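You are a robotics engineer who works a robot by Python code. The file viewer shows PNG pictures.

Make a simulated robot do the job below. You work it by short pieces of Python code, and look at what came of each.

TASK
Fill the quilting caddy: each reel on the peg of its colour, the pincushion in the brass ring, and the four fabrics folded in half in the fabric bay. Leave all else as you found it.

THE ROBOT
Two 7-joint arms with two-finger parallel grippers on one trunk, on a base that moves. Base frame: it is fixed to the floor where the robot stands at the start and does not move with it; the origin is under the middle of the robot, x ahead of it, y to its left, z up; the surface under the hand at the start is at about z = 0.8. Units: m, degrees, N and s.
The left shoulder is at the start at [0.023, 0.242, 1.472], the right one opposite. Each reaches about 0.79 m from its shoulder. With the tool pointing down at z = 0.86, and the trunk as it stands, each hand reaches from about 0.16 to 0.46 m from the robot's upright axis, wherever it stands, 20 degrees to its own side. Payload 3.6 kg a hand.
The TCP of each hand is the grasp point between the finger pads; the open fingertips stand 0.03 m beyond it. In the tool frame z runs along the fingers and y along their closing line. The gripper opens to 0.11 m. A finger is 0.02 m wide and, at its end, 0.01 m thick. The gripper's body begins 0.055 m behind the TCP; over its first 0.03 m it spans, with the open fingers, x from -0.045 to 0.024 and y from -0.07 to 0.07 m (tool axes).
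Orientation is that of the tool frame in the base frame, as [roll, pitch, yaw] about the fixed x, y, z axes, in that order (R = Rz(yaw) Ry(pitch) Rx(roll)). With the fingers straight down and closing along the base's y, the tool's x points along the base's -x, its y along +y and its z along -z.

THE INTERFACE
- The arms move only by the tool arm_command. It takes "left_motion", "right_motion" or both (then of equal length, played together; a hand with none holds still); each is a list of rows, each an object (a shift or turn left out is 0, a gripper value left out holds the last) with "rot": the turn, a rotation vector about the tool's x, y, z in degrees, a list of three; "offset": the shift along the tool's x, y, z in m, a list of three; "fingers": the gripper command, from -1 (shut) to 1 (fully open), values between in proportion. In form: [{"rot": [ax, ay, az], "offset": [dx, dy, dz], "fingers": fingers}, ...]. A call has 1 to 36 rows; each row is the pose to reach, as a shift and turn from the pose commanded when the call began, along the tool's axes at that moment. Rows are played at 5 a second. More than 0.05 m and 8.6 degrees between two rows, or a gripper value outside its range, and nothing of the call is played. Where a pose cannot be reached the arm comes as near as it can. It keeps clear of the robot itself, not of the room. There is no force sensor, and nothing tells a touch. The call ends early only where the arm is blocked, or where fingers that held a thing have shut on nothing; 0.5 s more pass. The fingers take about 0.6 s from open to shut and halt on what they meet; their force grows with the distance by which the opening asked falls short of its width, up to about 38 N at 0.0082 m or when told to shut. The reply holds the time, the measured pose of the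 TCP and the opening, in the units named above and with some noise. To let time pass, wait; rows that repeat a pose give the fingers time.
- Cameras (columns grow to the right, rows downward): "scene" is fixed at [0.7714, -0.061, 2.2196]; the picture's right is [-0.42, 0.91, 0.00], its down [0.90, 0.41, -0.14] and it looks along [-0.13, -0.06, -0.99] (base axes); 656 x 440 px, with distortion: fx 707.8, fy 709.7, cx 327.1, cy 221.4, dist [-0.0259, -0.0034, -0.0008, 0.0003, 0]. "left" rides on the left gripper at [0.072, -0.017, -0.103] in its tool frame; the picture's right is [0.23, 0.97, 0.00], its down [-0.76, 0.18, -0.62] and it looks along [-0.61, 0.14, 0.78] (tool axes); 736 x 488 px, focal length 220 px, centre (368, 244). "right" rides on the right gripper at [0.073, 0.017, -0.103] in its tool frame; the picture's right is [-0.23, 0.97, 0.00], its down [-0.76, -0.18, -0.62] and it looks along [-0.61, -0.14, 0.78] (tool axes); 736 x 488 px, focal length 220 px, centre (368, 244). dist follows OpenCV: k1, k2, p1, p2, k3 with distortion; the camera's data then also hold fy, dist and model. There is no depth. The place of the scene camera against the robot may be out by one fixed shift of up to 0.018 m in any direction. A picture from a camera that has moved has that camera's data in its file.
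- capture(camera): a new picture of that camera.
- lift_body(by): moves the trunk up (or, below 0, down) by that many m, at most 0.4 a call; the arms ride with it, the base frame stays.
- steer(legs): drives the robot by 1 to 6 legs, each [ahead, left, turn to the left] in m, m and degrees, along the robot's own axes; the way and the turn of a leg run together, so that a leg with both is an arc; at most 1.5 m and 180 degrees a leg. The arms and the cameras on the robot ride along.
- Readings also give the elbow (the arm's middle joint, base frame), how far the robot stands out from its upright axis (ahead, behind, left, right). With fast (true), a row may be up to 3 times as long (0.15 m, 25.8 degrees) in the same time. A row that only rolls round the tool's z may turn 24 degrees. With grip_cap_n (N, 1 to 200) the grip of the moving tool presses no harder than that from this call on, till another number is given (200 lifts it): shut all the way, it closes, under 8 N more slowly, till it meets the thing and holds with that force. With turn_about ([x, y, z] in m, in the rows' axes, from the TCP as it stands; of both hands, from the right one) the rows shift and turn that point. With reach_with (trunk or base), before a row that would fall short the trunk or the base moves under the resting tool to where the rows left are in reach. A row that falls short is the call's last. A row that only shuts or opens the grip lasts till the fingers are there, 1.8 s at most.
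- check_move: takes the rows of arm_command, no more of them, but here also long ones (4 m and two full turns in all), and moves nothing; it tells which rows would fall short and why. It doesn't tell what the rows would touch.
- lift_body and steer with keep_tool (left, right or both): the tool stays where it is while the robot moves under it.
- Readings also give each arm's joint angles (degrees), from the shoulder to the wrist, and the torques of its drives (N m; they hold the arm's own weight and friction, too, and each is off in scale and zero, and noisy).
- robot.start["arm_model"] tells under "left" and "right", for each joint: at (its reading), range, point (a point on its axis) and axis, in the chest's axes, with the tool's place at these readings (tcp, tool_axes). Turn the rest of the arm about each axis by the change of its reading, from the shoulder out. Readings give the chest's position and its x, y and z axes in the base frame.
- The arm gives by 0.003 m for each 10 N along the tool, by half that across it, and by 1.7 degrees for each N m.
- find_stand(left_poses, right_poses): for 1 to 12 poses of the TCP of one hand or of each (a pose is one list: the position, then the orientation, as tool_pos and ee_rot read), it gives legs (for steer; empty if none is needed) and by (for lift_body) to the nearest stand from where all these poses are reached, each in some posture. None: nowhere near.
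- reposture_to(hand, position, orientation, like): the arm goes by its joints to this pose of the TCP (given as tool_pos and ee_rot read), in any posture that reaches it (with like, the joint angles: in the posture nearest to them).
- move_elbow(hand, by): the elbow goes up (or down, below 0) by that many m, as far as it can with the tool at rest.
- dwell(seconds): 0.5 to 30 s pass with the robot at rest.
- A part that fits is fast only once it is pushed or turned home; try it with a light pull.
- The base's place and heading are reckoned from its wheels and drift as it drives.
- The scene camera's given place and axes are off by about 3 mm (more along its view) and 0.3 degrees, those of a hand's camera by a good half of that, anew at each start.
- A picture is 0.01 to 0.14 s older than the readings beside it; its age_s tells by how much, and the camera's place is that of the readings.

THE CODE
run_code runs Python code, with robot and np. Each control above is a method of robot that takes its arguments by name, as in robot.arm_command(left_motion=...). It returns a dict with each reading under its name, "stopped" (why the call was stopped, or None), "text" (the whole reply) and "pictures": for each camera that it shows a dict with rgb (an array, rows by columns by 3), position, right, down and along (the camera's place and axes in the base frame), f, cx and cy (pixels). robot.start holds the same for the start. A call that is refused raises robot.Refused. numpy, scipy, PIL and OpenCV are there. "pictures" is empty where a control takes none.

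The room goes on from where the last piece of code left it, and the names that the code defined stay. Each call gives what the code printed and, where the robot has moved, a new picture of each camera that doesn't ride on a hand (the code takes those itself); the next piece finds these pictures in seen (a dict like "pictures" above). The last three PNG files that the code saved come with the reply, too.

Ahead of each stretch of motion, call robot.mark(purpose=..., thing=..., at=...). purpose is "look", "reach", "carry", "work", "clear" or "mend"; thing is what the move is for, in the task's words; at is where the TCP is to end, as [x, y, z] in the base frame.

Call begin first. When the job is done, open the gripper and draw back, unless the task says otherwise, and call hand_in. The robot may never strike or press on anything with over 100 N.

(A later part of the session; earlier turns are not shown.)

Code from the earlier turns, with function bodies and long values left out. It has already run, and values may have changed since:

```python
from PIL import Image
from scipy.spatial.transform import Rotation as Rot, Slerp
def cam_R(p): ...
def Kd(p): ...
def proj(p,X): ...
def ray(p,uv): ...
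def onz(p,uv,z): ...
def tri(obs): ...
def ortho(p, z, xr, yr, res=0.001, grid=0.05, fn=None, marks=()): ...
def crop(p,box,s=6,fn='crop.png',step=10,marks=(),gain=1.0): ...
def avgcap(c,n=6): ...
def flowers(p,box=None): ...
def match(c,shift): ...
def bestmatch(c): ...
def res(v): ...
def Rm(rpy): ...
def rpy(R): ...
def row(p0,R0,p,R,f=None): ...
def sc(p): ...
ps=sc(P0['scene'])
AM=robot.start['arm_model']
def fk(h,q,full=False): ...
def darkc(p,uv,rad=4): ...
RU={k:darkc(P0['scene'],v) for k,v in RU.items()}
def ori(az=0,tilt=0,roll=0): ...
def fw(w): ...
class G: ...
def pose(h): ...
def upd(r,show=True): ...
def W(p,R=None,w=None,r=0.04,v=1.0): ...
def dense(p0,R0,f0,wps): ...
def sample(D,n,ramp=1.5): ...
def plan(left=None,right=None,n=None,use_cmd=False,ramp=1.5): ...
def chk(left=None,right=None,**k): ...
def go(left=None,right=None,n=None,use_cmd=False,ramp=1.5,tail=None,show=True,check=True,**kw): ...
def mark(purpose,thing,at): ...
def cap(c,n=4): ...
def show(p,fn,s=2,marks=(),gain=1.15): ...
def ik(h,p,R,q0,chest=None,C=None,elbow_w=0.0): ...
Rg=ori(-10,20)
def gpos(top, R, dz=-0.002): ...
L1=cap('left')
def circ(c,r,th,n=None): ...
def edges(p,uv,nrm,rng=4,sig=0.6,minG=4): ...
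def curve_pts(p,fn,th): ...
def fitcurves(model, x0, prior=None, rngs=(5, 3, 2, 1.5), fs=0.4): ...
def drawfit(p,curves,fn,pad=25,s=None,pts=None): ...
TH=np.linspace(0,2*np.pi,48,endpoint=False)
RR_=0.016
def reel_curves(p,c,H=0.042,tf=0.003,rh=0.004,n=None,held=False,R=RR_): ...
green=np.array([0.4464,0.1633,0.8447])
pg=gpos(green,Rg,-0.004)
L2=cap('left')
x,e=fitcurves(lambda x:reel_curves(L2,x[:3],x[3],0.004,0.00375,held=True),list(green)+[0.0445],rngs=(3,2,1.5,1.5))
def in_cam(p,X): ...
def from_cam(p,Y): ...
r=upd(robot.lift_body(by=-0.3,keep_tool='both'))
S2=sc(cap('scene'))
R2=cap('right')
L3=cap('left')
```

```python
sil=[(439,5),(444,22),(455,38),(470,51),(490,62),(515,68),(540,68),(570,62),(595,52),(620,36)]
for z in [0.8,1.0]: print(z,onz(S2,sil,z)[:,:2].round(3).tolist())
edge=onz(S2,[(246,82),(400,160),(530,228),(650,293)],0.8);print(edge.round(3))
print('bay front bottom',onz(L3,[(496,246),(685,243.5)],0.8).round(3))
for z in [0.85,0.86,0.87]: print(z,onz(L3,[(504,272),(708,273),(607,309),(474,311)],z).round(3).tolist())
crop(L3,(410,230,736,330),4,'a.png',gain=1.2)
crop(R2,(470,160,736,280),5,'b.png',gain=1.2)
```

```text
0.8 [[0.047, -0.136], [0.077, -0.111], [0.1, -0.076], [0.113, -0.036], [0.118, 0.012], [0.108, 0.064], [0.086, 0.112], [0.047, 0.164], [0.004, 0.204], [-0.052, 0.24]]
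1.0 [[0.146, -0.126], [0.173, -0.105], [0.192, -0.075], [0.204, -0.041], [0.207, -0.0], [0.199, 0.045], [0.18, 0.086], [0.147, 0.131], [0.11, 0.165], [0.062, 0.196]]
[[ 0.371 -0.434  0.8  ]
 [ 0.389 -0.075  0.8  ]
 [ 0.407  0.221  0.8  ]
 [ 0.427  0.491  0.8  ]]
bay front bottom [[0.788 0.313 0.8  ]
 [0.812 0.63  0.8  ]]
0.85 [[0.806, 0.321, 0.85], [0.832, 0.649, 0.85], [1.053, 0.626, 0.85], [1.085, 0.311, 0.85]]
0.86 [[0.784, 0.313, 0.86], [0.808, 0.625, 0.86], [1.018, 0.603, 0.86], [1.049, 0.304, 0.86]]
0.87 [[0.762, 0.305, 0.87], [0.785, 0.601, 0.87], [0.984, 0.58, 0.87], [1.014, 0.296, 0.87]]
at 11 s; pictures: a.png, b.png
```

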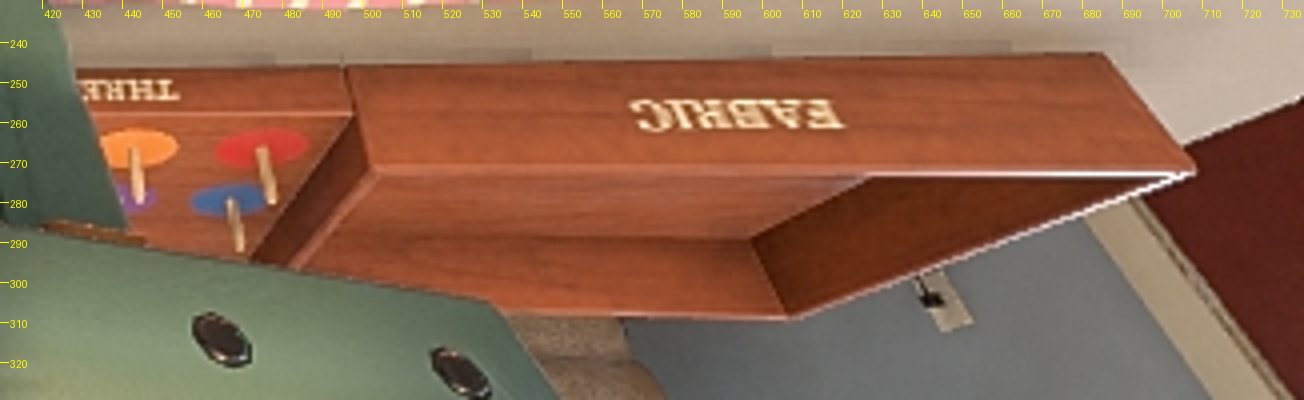

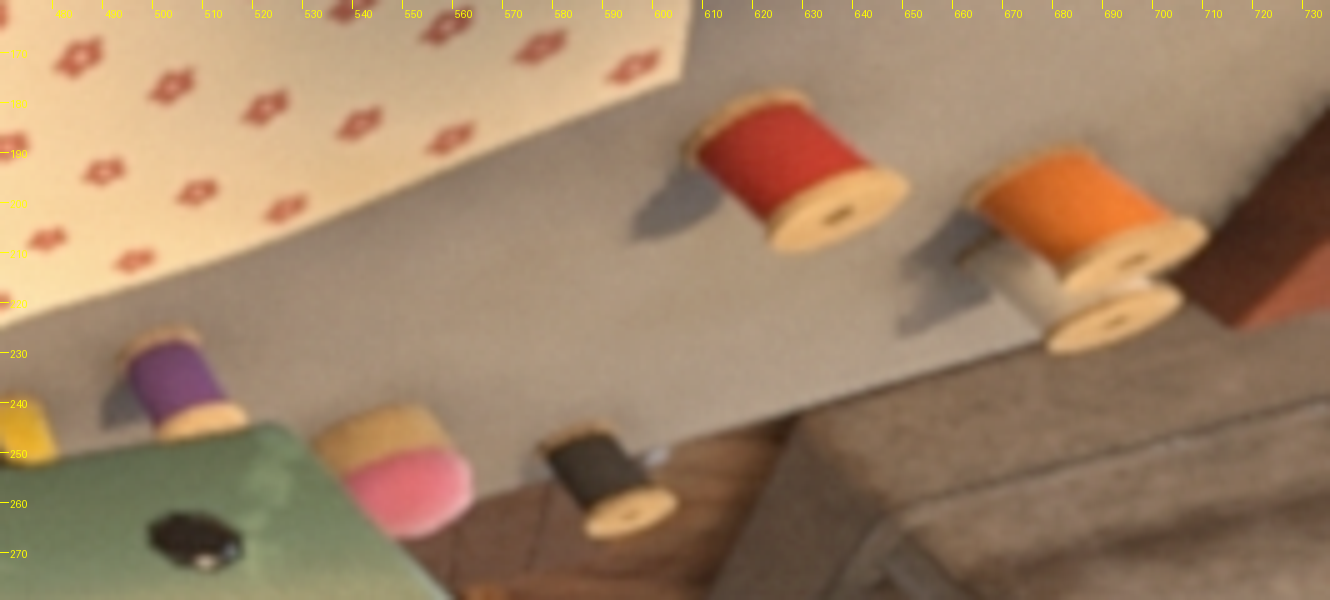

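```python
mark('carry','green reel',[0.665,0.286,0.98])
r=upd(robot.steer(legs=[[0.245,0.06,10]]))
S3=sc(cap('scene'));L4=cap('left');R3=cap('right')
show(S3,'a.png');show(L4,'b.png');show(R3,'c.png')
```

```text
t 14.7 stopped None base [0.2391, 0.0789, 10.3] chest [0.2834, 0.0888, 1.2147]
  left [0.6677, 0.2909, 0.9799] [179.8, 20.1, 165.2] w 0.0313 q [71.4, 40.5, -70.6, 120.2, 92.8, -107.0, 82.5] el [0.4568, 0.551, 1.11]
  right [0.6689, -0.2677, 0.9908] [-180.0, 15.0, 165.4] w 0.0601 q [7.1, 47.0, 17.7, 132.0, 155.7, 163.8, 149.0] el [0.4161, -0.371, 1.0058]
at 15 s; pictures: scene, a.png, b.png, c.png
```

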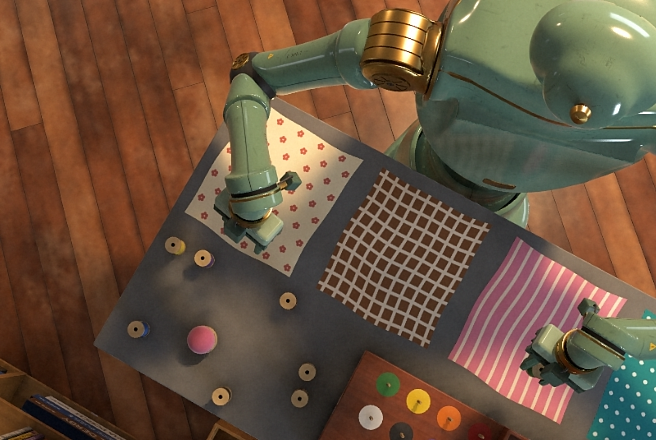

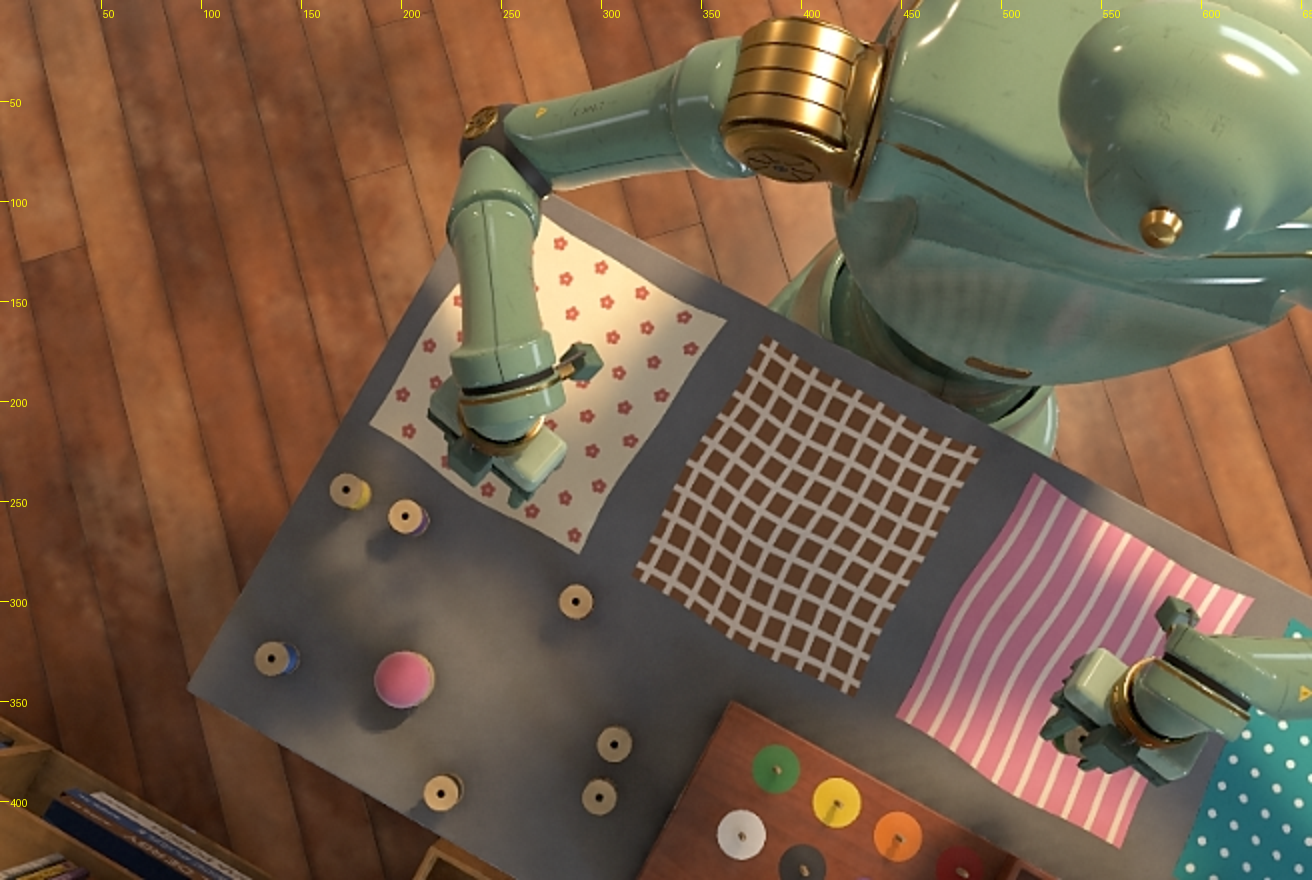

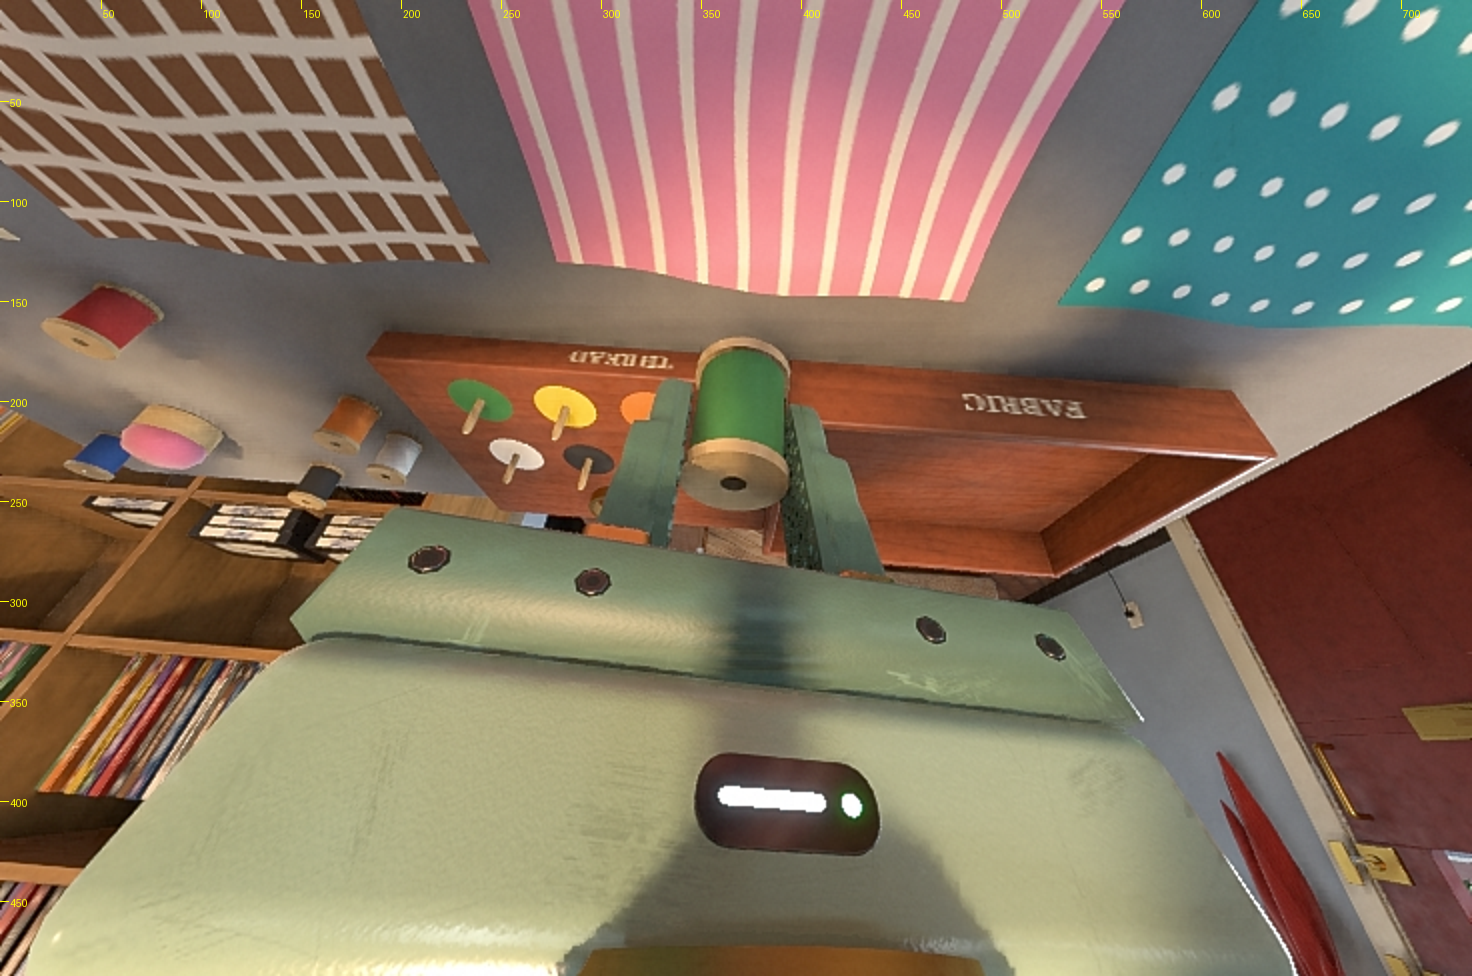

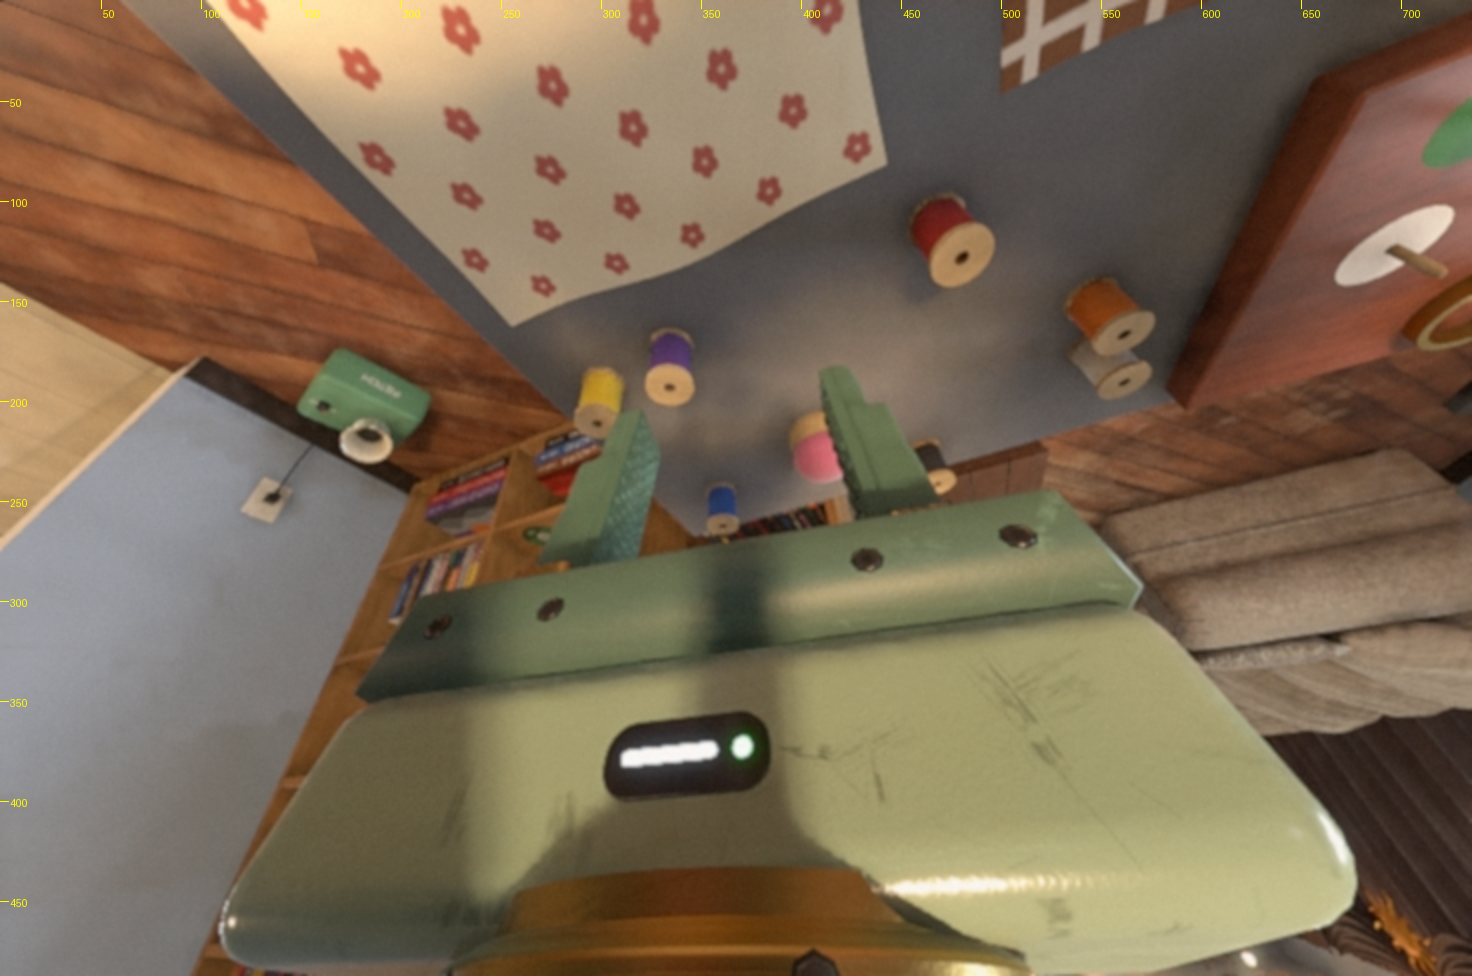

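```python
PEG={'green':(0,0),'yellow':(0,1),'orange':(0,2),'red':(0,3),'white':(1,0),'black':(1,1),'purple':(1,2),'blue':(1,3)}
def pegpos(k,c):  # c: x,y,z,yaw,a(row pitch),b(col pitch)
    i,j=PEG[k];cs,sn=np.cos(c[3]),np.sin(c[3])
    u,v=i*c[4],j*c[5]
    return np.array([c[0]+cs*u-sn*v,c[1]+sn*u+cs*v,c[2]])
def m_scene(x):
    c=[x[0],x[1],0.823,x[2],x[3],x[4]]
    return [(ps,(lambda t,k=k:circ(pegpos(k,c),x[5],t)),TH) for k in ['green','yellow','orange','red','white','black']]
xs,e=fitcurves(m_scene,[0.806,0.083,-0.066,0.071,0.067,0.023],rngs=(3,2,1.5));print(xs.round(5),e)
CS=np.array([xs[0],xs[1],0.823,xs[2],xs[3],xs[4]]);RDISC=xs[5]
for k in PEG: print(k,pegpos(k,CS).round(4))
def m_hand(p,ks,x,a=None):
    c=[x[0],x[1],x[2],x[3],CS[4],CS[5]]
    return [(p,(lambda t,k=k:circ(pegpos(k,c),RDISC,t)),TH) for k in ks]
print(onz(L4,[(240,199.5),(282.5,203),(258,227),(294,229)],0.823))
ks=['green','yellow','white','black']
x0=np.r_[onz(L4,[(240,199.5)],0.823)[0],CS[3]]
xl,e=fitcurves(lambda x:m_hand(L4,ks,x),x0,rngs=(4,3,2,1.5));print(xl.round(4),e)
cl=np.r_[xl,CS[4:]]
drawfit(L4,[fn(t) for p,fn,t in m_hand(L4,ks,xl)]+[np.array([pegpos(k,cl)+[0,0,h] for h in (0,0.032)]) for k in ks],'a.png')
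crop(R3,(640,60,736,200),6,'b.png',gain=1.3)
```

```text
[ 0.80761  0.08168 -0.06931  0.0704   0.06633  0.02303] 0.05506392623344249
green [0.8076 0.0817 0.823 ]
yellow [0.8122 0.1479 0.823 ]
orange [0.8168 0.214  0.823 ]
red [0.8214 0.2802 0.823 ]
white [0.8778 0.0768 0.823 ]
black [0.8824 0.143  0.823 ]
purple [0.887  0.2092 0.823 ]
blue [0.8916 0.2753 0.823 ]
[[0.81401307 0.07000396 0.823     ]
 [0.81941723 0.13776479 0.823     ]
 [0.88783119 0.06428342 0.823     ]
 [0.89002581 0.13303769 0.823     ]]
[ 0.8085  0.0757  0.8294 -0.0663] 0.1327038438445554
at 15 s; pictures: a.png, b.png
```

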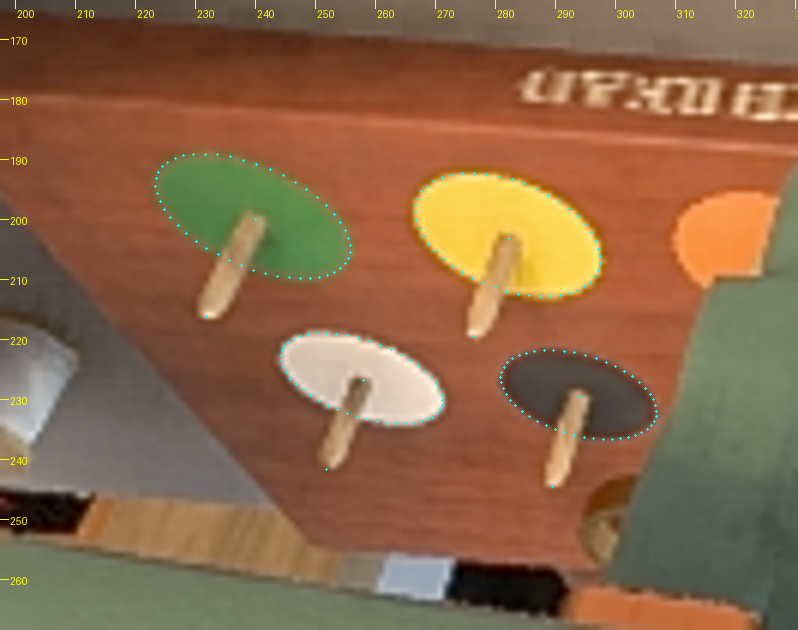

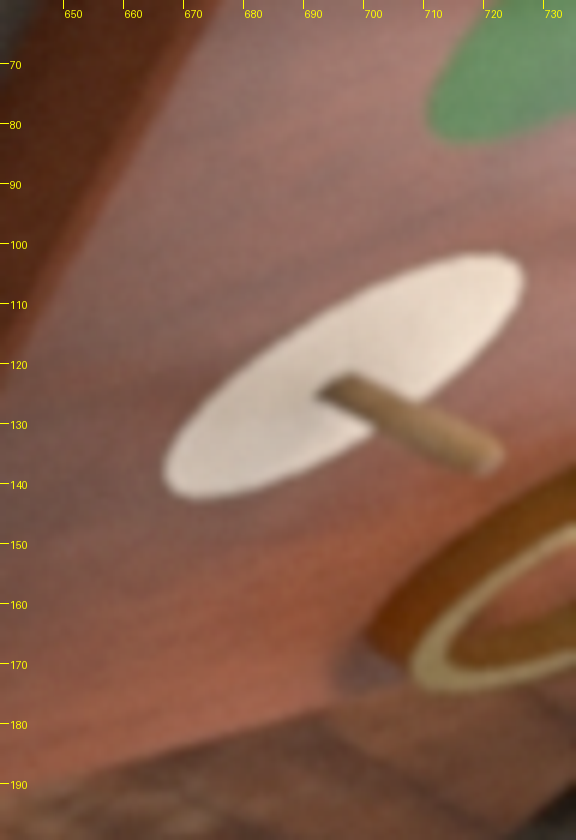

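```python
CS[4:]=[0.070,0.066];RDISC=0.02295
def shoulder(h):
    C=np.array(G.st['chest axes']).T
    return np.array(G.st['chest position'])+C@np.array(AM[h]['point'][1])
REEL={k:onz(ps,RU[j],0.845)[0] for k,j in dict(yellow='yellow',purple='purple',blue='blue',red='A',orange='B',white='C',black='D').items()}
def azim(h,p,s=None):
    s=shoulder(h) if s is None else s
    return np.degrees(np.arctan2(p[1]-s[1],p[0]-s[0]))
def stand(bx,by,hd,dx=0.0455,z=1.2147,pitch=7.1):
    Rz=Rot.from_euler('z',hd,degrees=True).as_matrix()
    return np.array([bx,by,z])+Rz@[dx,0,0],Rz@Rot.from_euler('y',pitch,degrees=True).as_matrix()
ch,C=stand(0.243,0.09,30);sB=ch+C@np.array(AM['right']['point'][1]);print(sB)
q0=G.st['right_joint angles']
for k in REEL:
    a=azim('right',REEL[k],sB)
    print(k,round(a),ik('right',REEL[k],ori(a*0.7,20),[50,10,50,60,140,70,140],ch,C),ik('right',REEL[k],ori(a*.7,20),[50,20,70,60,-40,60,-60],ch,C)[:2])
for k in PEG:
    p=pegpos(k,CS)+[0,0,0.05];a=azim('right',p,sB)
    print(k,round(a),ik('right',p,ori(a*0.7,20),[50,10,50,60,140,70,140],ch,C),ik('right',p,ori(a*.7,20),[50,20,70,60,-40,60,-60],ch,C)[:2])
print(AM['right']['axis'][4:],AM['left']['axis'][4:])
```

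```text
[ 0.42004427 -0.08687456  1.21258747]
yellow -45 (array([ 12.7,  16.4,  78.1,  98.9, 143. , 119.6, 123.2]), np.float64(0.0), np.float64(0.0), array([ 0.507, -0.17 ,  0.923])) (array([108. ,  43.3, 129.3,  98.9, -49.4, -48.7, -86.3]), np.float64(0.0))
purple -39 (array([ 10.5,   9. ,  71.3, 109.3, 141.5, 123.5, 124.3]), np.float64(0.0), np.float64(0.0), array([ 0.482, -0.139,  0.91 ])) (array([106.5,  32.8, 131.2, 109.3, -38.5, -53.4, -91.8]), np.float64(0.0))
blue -33 (array([ 38.3,  33.9,  66.7,  56.3, 141.2,  95. , 131.6]), np.float64(0.0), np.float64(0.0), array([ 0.636, -0.189,  1.01 ])) (array([ 85.1,  37.3, 122.8,  56.3, -63.2, -58.2, -36.3]), np.float64(0.0))
red -13 (array([ 12.5, -10.8,  51.6, 125.5, 129.6, 125.7, 119.1]), np.float64(0.0), np.float64(0.0), array([ 0.443, -0.032,  0.905])) (array([  28.4,  -20. ,   66.7,  125.5,   23.2, -119.5,    5. ]), np.float64(0.0))
orange 2 (array([ 32.3, -12.4,  47.4, 105. , 122. , 114.4, 118.6]), np.float64(0.0), np.float64(0.0), array([0.526, 0.028, 0.941])) (array([  43.3,  -20. ,   61.6,  105. ,    3.5, -105.9,   -2.7]), np.float64(0.0))
white 3 (array([ 38.2,  -6.9,  46.1,  92.4, 124.1, 109.5, 124.4]), np.float64(0.0), np.float64(0.0), array([0.566, 0.017, 0.956])) (array([105.8,  -2.9, 139.8,  92.5, -60.1, -37.4, -68.2]), np.float64(0.0))
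black -12 (array([ 43.8,  13.5,  52.9,  70.9, 132.8, 101.3, 131.1]), np.float64(0.0), np.float64(0.0), array([ 0.634, -0.074,  0.984])) (array([ 94.4,  13.1, 126.1,  70.9, -66.9, -49.7, -43.8]), np.float64(0.0))
green 24 (array([ 26.1, -20. ,  23.3, 109.9, 115.3, 122.1, 121.7]), np.float64(0.0), np.float64(0.0), array([0.478, 0.057, 0.94 ])) (array([  26.1,  -20. ,   23.3,  109.9,   19.6, -122.1,   25.9]), np.float64(0.0))
yellow 31 (array([ 28.7, -20. ,  15.6, 101.7, 117. , 119.1, 128.6]), np.float64(0.0), np.float64(0.0), array([0.487, 0.067, 0.948])) (array([  28.7,  -20. ,   15.6,  101.7,   17.7, -119.1,   29.3]), np.float64(0.0))
orange 37 (array([ 33.3, -20. ,   9.4,  90.9, 119.9, 114.7, 136.5]), np.float64(0.0), np.float64(0.0), array([0.504, 0.08 , 0.961])) (array([  33.3,  -20. ,    9.4,   90.9,   15.9, -114.7,   32.5]), np.float64(0.0))
red 42 (array([ 40.1, -20. ,   4.4,  76.9, 124.6, 108.5, 145.9]), np.float64(0.0), np.float64(0.0), array([0.528, 0.096, 0.982])) (array([  40.1,  -20. ,    4.4,   76.9,   14.2, -108.5,   35.5]), np.float64(0.0))
white 20 (array([ 40.8, -20. ,  36.5,  94.4, 115. , 110.9, 123.3]), np.float64(0.0), np.float64(0.0), array([0.536, 0.084, 0.977])) (array([  40.8,  -20. ,   36.5,   94.4,    7. , -110.9,   15.3]), np.float64(0.0))
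black 26 (array([ 42.4, -20. ,  29. ,  85.8, 117.1, 108. , 130.9]), np.float64(0.0), np.float64(0.0), array([0.541, 0.091, 0.984])) (array([  42.4,  -20. ,   29. ,   85.8,    6.2, -108. ,   20. ]), np.float64(0.0))
purple 32 (array([ 46.6, -20. ,  23.6,  74.1, 119.9, 103.1, 139.3]), np.float64(0.0), np.float64(0.0), array([0.554, 0.101, 1.   ])) (array([  46.6,  -20. ,   23.6,   74.1,    4.2, -103.1,   23.6]), np.float64(0.0))
blue 37 (array([ 54. , -20. ,  21. ,  57.6, 123. ,  95. , 149.3]), np.float64(0.0), np.float64(0.0), array([0.575, 0.115, 1.03 ])) (array([ 54. , -20. ,  21. ,  57.6,   0.3, -95. ,  26.5]), np.float64(0.0))
[[0.9573, -0.2606, 0.1249], [0.7197, 0.4879, -0.494], [0.0031, 0.0081, -1.0]] [[-0.3064, 0.9491, -0.0726], [-0.8184, 0.3003, 0.49], [-0.0105, 0.0055, 0.9999]]
at 15 s; pictures: none, as the robot has not moved
```

```python
HR,TF,RH=0.0443,0.004,0.00375
def rcurves(p,c,n=None,wt=0.8,wn=0.9,wb=1.15):
    nn=np.array([0,0,1.]) if n is None else n
    c=np.array(c);d=np.array(p['position'])-c;a=np.arctan2(d[1],d[0])
    return [(p,lambda t:circ(c,RR_,t,n),a+np.pi+np.linspace(-wt,wt,20)),
            (p,lambda t:circ(c-nn*TF,RR_,t,n),a+np.linspace(-wn,wn,20)),
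            (p,lambda t:circ(c,RH,t,n),TH[::3]),
            (p,lambda t:circ(c-nn*HR,RR_,t,n),a+np.linspace(-wb,wb,24))]
def nvec(a,b): v=np.array([a,b,1.]);return v/np.linalg.norm(v)
def fit_held(p,h,fn=None):
    c0=from_cam(p,G.held[h][0]);n0=cam_R(p).T@G.held[h][1]
    x0=np.r_[c0,n0[:2]/n0[2]*0.04]
    x,e=fitcurves(lambda x:rcurves(p,x[:3],nvec(x[3]/0.04,x[4]/0.04)),x0,prior=lambda x:(x-x0)*np.array([100,100,100,150,150]),rngs=(2,1.5,1.2))
    n=nvec(x[3]/0.04,x[4]/0.04);c=x[:3]
    print('held: top',c.round(4),'moved',((c-c0)*1000).round(2),'tilt',np.degrees(n[:2]).round(2),'res',round(e,2))
    if fn: drawfit(p,[f(t) for _,f,t in rcurves(p,c,n)],fn)
    return c,n
def fit_reel(p,c0,fn=None,rngs=(5,3,2,1.5,1.2)):
    c0=np.array(c0)
    uv=proj(p,c0)[0]
    x,e=fitcurves(lambda x:rcurves(p,x[:3],None,1.3,1.2,1.2),c0,prior=lambda x:(x-c0)*30,rngs=rngs)
    print('reel',x.round(4),'moved',((x-c0)*1000).round(1),'res',round(e,2))
    if fn: drawfit(p,[f(t) for _,f,t in rcurves(p,x,None,1.3,1.2,1.2)],fn)
    return x
c,n=fit_held(L4,'left','a.png')
def tool_for(h,pt,target,R):
    # TCP that brings the point pt (riding with the hand) to target, with the hand turned to R
    p,R0=pose(h);return np.array(target)-R@(R0.T@(pt-p))
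bot=c-n*HR
Rl=ori(-24,20);tg=pegpos('green',cl)+[0,0,0.030+0.027]
pl=tool_for('left',bot,tg,Rl);print(pl)
Rr=ori(-10,20);off=np.array([0.001,-0.003,0.002])
pr=gpos(REEL['red']+off,Rr,-0.004)-Rr[:,2]*0.065
mark('carry','green reel',pl)
go(left=[W(pl+[-0.03,0.03,0.025],r=0.04),W(pl,Rl,v=0.7)],right=[W(pr+[-0.012,-0.015,0.035],r=0.04),W(pr,Rr,0.056)])
L5=cap('left');R4=cap('right')
show(L5,'b.png',marks=proj(L5,[pegpos(k,cl) for k in PEG]));show(R4,'c.png',marks=proj(R4,list(REEL.values())))
```

```text
held: top [0.67   0.2908 0.9843] moved [-0.07  0.02  0.05] tilt [-0.15  0.05] res 0.08
[0.80625802 0.07629562 0.92625379]
t 16.7 stopped None base [0.239, 0.0788, 10.3] chest [0.2836, 0.0886, 1.2145]
  left [0.806, 0.0761, 0.926] [179.7, 20.1, 156.1] w 0.0313 q [74.2, -7.0, -74.5, 60.4, 78.1, -91.0, 57.0] el [0.5509, 0.3171, 1.0999]
  right [0.7203, -0.1594, 0.904] [-180.0, 19.9, 170.0] w 0.0569 q [14.5, 19.2, 0.0, 123.6, 134.8, 145.3, 149.9] el [0.4301, -0.2341, 0.9241]
   ["left joints allow a turn about the tool's z of: [230.0, -120.0]", "right joints allow a turn about the tool's z of: [50.0, -350.0]"]
at 17 s; pictures: scene, a.png, b.png, c.png
```

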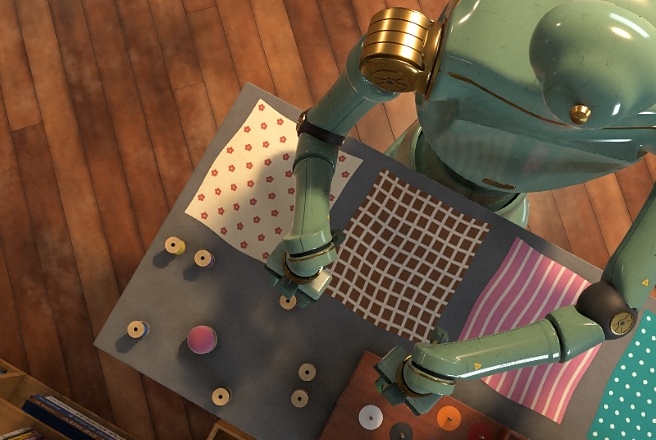

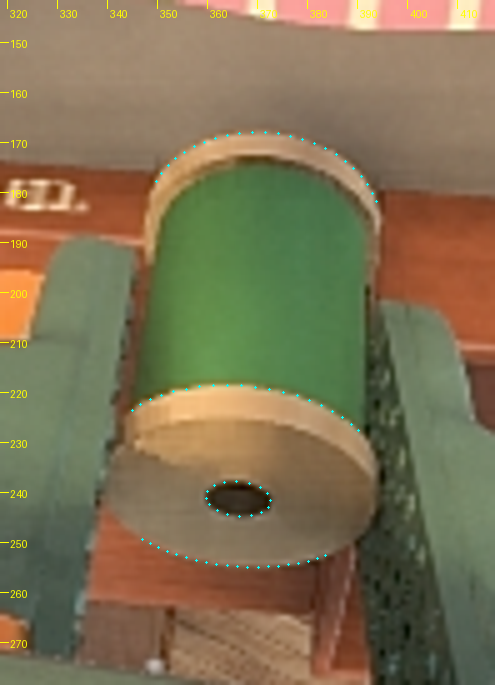

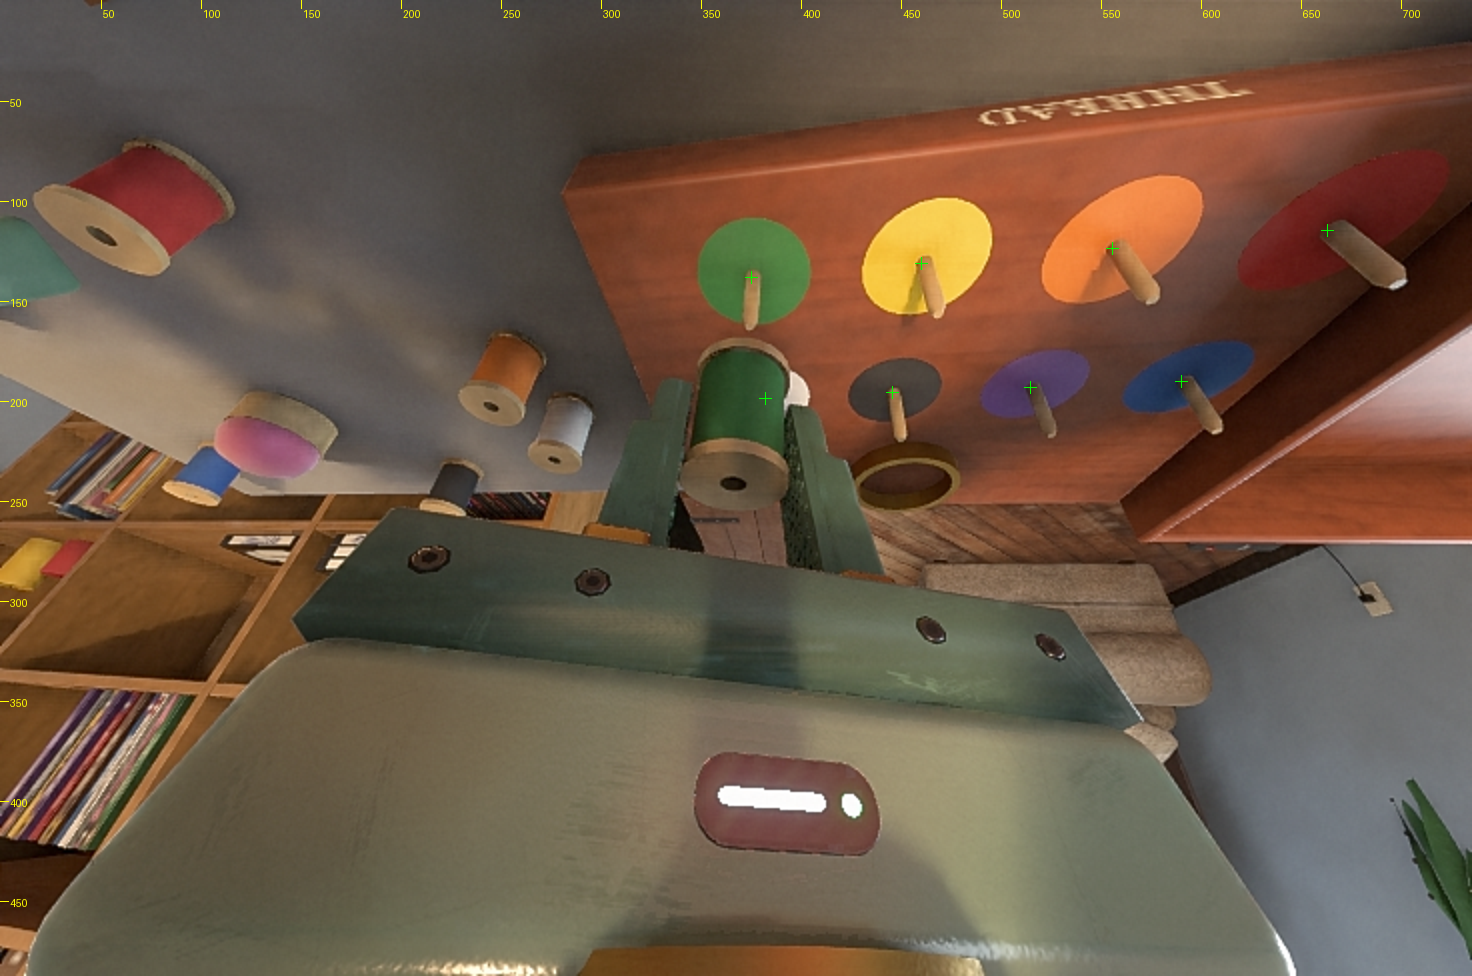

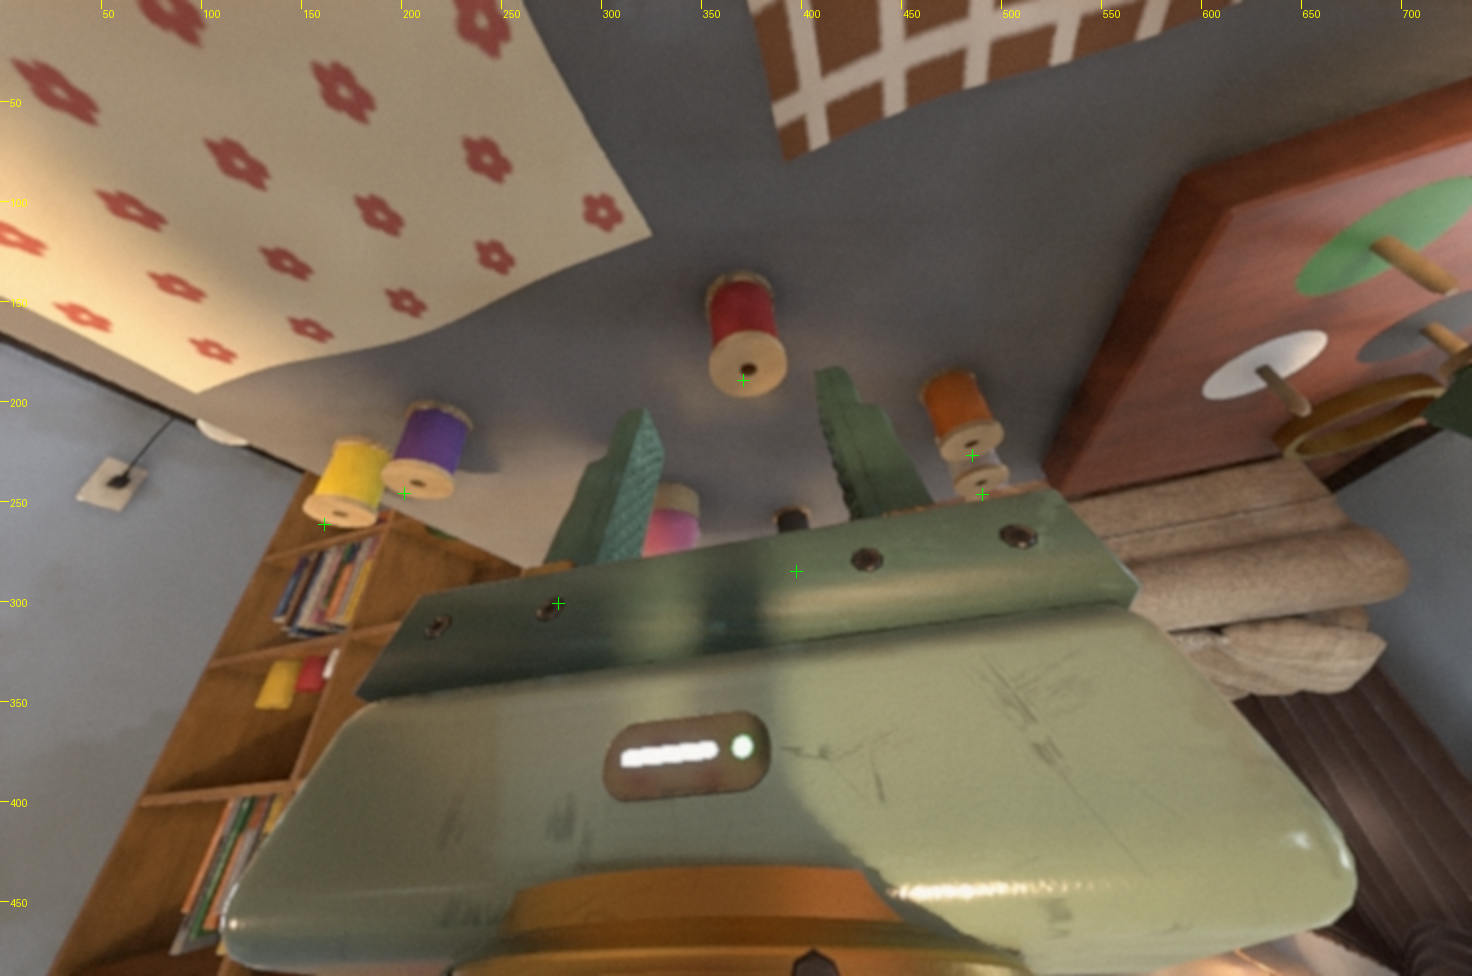

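```python
HP=0.030
def board(x):  # x,y,z of the green disc, yaw, two small tilts (scaled)
    R=Rot.from_rotvec([x[4]*10,x[5]*10,0]).as_matrix()@Rot.from_euler('z',x[3]*10).as_matrix()
    return np.array(x[:3]),R
def bpos(k,x,hh=0):
    o,R=board(x);i,j=PEG[k];return o+R@[i*CS[4],j*CS[5],hh]
def bcurves(p,ks,x):
    o,R=board(x);out=[]
    for k in ks:
        th=TH
        if isinstance(k,tuple):
            k,a0,a1=k;d=p['position']-bpos(k,x);a=np.arctan2(d[1],d[0]);th=a+np.radians(np.linspace(a0,a1,30))
        out.append((p,(lambda t,k=k:circ(bpos(k,x),RDISC,t,R[:,2])),th))
    return out
def fit_board(p,ks,x0,fn=None,rngs=(7,5,3,2,1.5),tw=300):
    x0=np.array(x0,float)
    x,e=fitcurves(lambda x:bcurves(p,ks,x),x0,prior=lambda x:(x-x0)*np.array([20,20,20,100,tw,tw]),rngs=rngs)
    print('board',x[:3].round(4),'yaw',round(np.degrees(x[3]*10),2),'normal',np.degrees(board(x)[1][:2,2]).round(2),'res',round(e,2))
    if fn: drawfit(p,[f(t) for _,f,t in bcurves(p,ks,x)]+[np.array([bpos(k,x,hh) for hh in (0,HP)]) for k in PEG],fn)
    return x
BL=fit_board(L5,['green','yellow','orange','red','black','purple','blue'],[0.8085,0.0757,0.8294,-0.0066,0,0],'a.png')
c,n=fit_held(L5,'left')
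print('bottom',c-n*HR,'tip',bpos('green',BL,HP),'diff mm',((bpos('green',BL,HP)-(c-n*HR))*1000).round(2))
crop(L5,(345,100,410,180),11,'b.png',marks=proj(L5,[bpos('green',BL,h) for h in (0,0.03)]))
# ring
o,Rb=board(BL)
def m_ring(x):
    cc=o+Rb@[x[0],x[1],0];nn=Rb[:,2];d=L5['position']-cc;a=np.arctan2(d[1],d[0])
    return [(L5,lambda t:circ(cc+nn*x[2],x[3],t,nn),TH),(L5,lambda t:circ(cc+nn*x[2],x[4],t,nn),a+np.pi+np.linspace(-1.4,1.4,20)),(L5,lambda t:circ(cc,x[4],t,nn),a+np.linspace(-.6,1.3,20)),(L5,lambda t:circ(cc,x[3],t,nn),a+np.pi+np.linspace(-.7,.7,12))]
r0=Rb.T@(onz(L5,[(454,242)],o[2]+0.012)[0]-o);print(r0)
xr,e=fitcurves(m_ring,[r0[0],r0[1],0.012,0.029,0.034],rngs=(3,2,1.5,1.2));print('ring',xr.round(4),e)
drawfit(L5,[f(t) for _,f,t in m_ring(xr)],'c.png',pad=12)
```

```text
board [0.8073 0.0767 0.831 ] yaw -3.86 normal [0.28 0.12] res 0.09
held: top [0.8084 0.0758 0.9303] moved [ 0.08 -0.01 -0.  ] tilt [-0.12  0.02] res 0.09
bottom [0.80850998 0.07576586 0.88599602] tip [0.80749101 0.07673229 0.86099247] diff mm [ -1.02   0.97 -25.  ]
[0.13974423 0.08491181 0.0128546 ]
ring [0.1421 0.0822 0.012  0.0305 0.0304] 0.24300159260456392
at 17 s; pictures: a.png, b.png, c.png
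```

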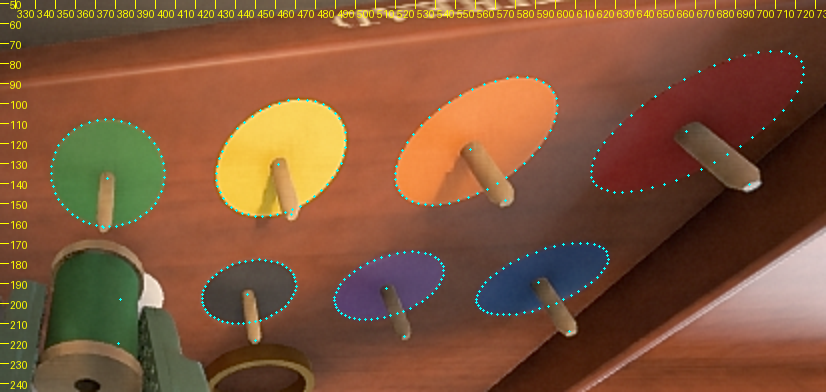

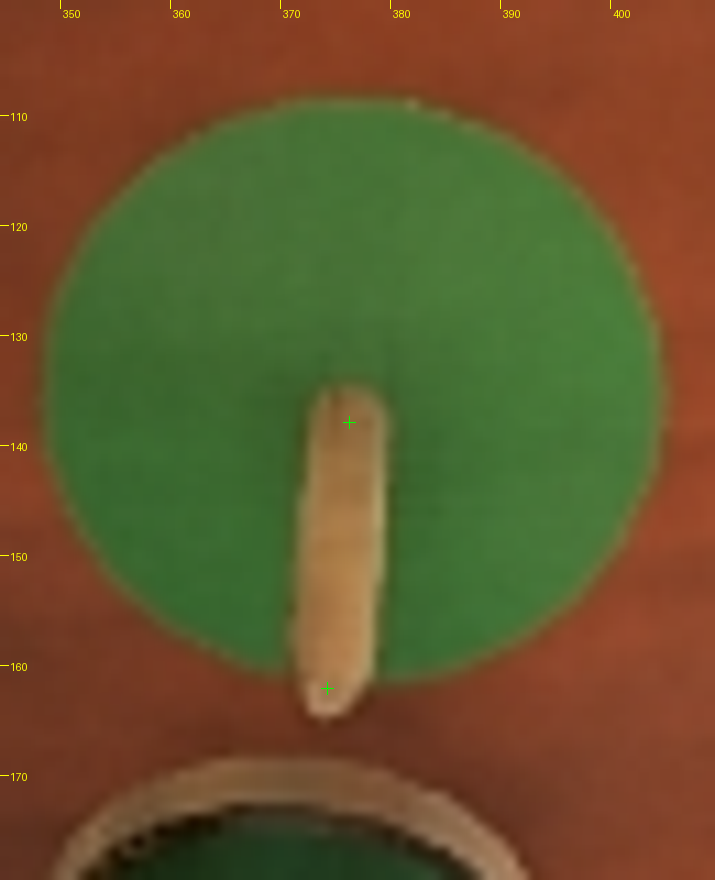

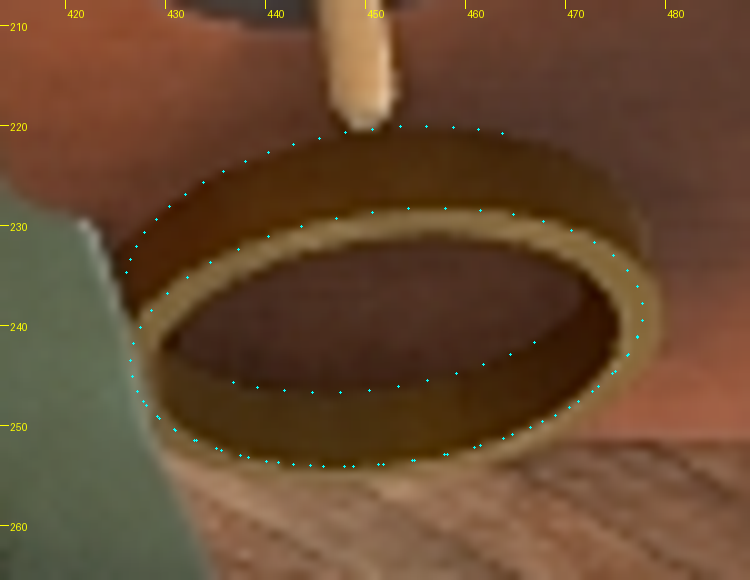

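```python
u=darkc(R4,(373.5,184),5);cr=fit_reel(R4,onz(R4,u,0.843)[0],'b.png',rngs=(3,2,1.5,1.2))
d=bpos('green',BL,HP)-(c-n*HR)
pl=pose('left')[0];Rl=pose('left')[1]
print(d)
drawfit(R4,[f(t) for _,f,t in rcurves(R4,cr,None,1.3,1.2,1.2)],'b.png')
# tool pose as the pictures tell it
def cam_in_tool(p,h):
    P,R=pose(h);return R.T@(p['position']-P),R.T@cam_R(p).T
print(cam_in_tool(L5,'left'),G.cmd['left'][0]-pl)
```

```text
reel [ 0.7458 -0.1583  0.8377] moved [ 4.9 -1.2 -5.3] res 0.15
[-0.00101897  0.00096643 -0.02500354]
(array([ 0.07287618, -0.01622576, -0.10427679]), array([[ 0.22737558, -0.76263174, -0.60555196],
       [ 0.97380609,  0.1771561 ,  0.14253915],
       [-0.00142765, -0.62210011,  0.7829364 ]])) [0.00025802 0.00019562 0.00025379]
at 17 s; pictures: b.png
```

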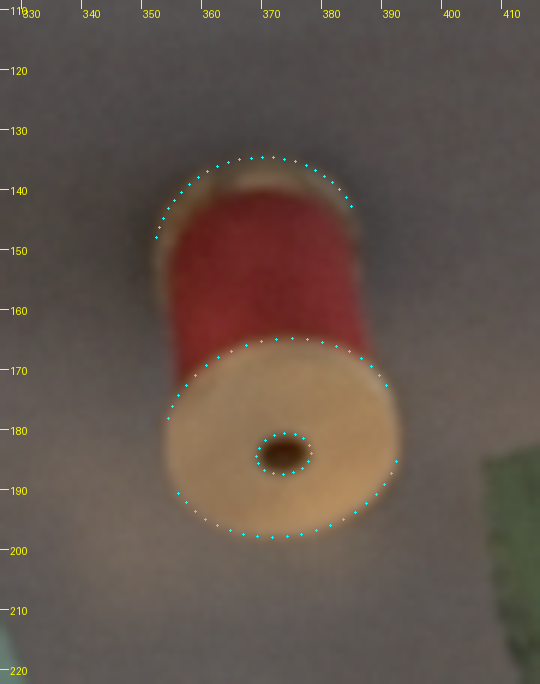

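```python
for k in REEL:
    xs,e=fitcurves(lambda x:[(S2,lambda t:circ([x[0],x[1],0.845],x[2],t),TH)],[*REEL[k][:2],0.016],rngs=(2,1.5));print(k,xs.round(4),round(e,2))
ims=[]
for k,uv in dict(red=(51.5,117.5),orange=(245,203),white=(277,230)).items():
    u=darkc(L5,uv,5 if k=='red' else 4);c0=onz(L5,u,0.846)[0]
    x,e=fitcurves(lambda x:reel_curves(L5,x[:3],x[3],0.004,0.00375),list(c0)+[0.0445],rngs=(2,1.5,1.2));print(k,x.round(4),e)
    ims.append(drawfit(L5,[f(t) for _,f,t in reel_curves(L5,x[:3],x[3],0.004,0.00375)],None,pad=10,s=6))
def hcat(ims,fn):
    I=Image.new('RGB',(sum(i.width for i in ims),max(i.height for i in ims)));x=0
    for i in ims: I.paste(i,(x,0));x+=i.width
    I.save(fn)
hcat(ims,'a.png')
BR=fit_board(R4,['white',('green',-100,30)],[0.806,0.078,0.824,-0.0067,0,0],'b.png',tw=3000)
```

```text
yellow [ 0.7394 -0.4102  0.0159] 0.1
purple [ 0.7383 -0.3458  0.0162] 0.07
blue [ 0.9152 -0.4024  0.0163] 0.08
red [ 0.7433 -0.16    0.0161] 0.06
orange [ 0.8499 -0.0696  0.0165] 0.15
white [ 0.9006 -0.0618  0.0162] 0.13
black [ 0.9604 -0.1995  0.0161] 0.07
red [ 0.7437 -0.1638  0.8463  0.0436] 0.09323638184280655
orange [ 0.8506 -0.0737  0.8454  0.0439] 0.08814885518584437
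white [ 0.9033 -0.0679  0.8434  0.0438] 0.1143048015778792
board [0.8108 0.0865 0.8216] yaw -5.28 normal [ 0.04 -1.42] res 0.14
at 17 s; pictures: a.png, b.png
```

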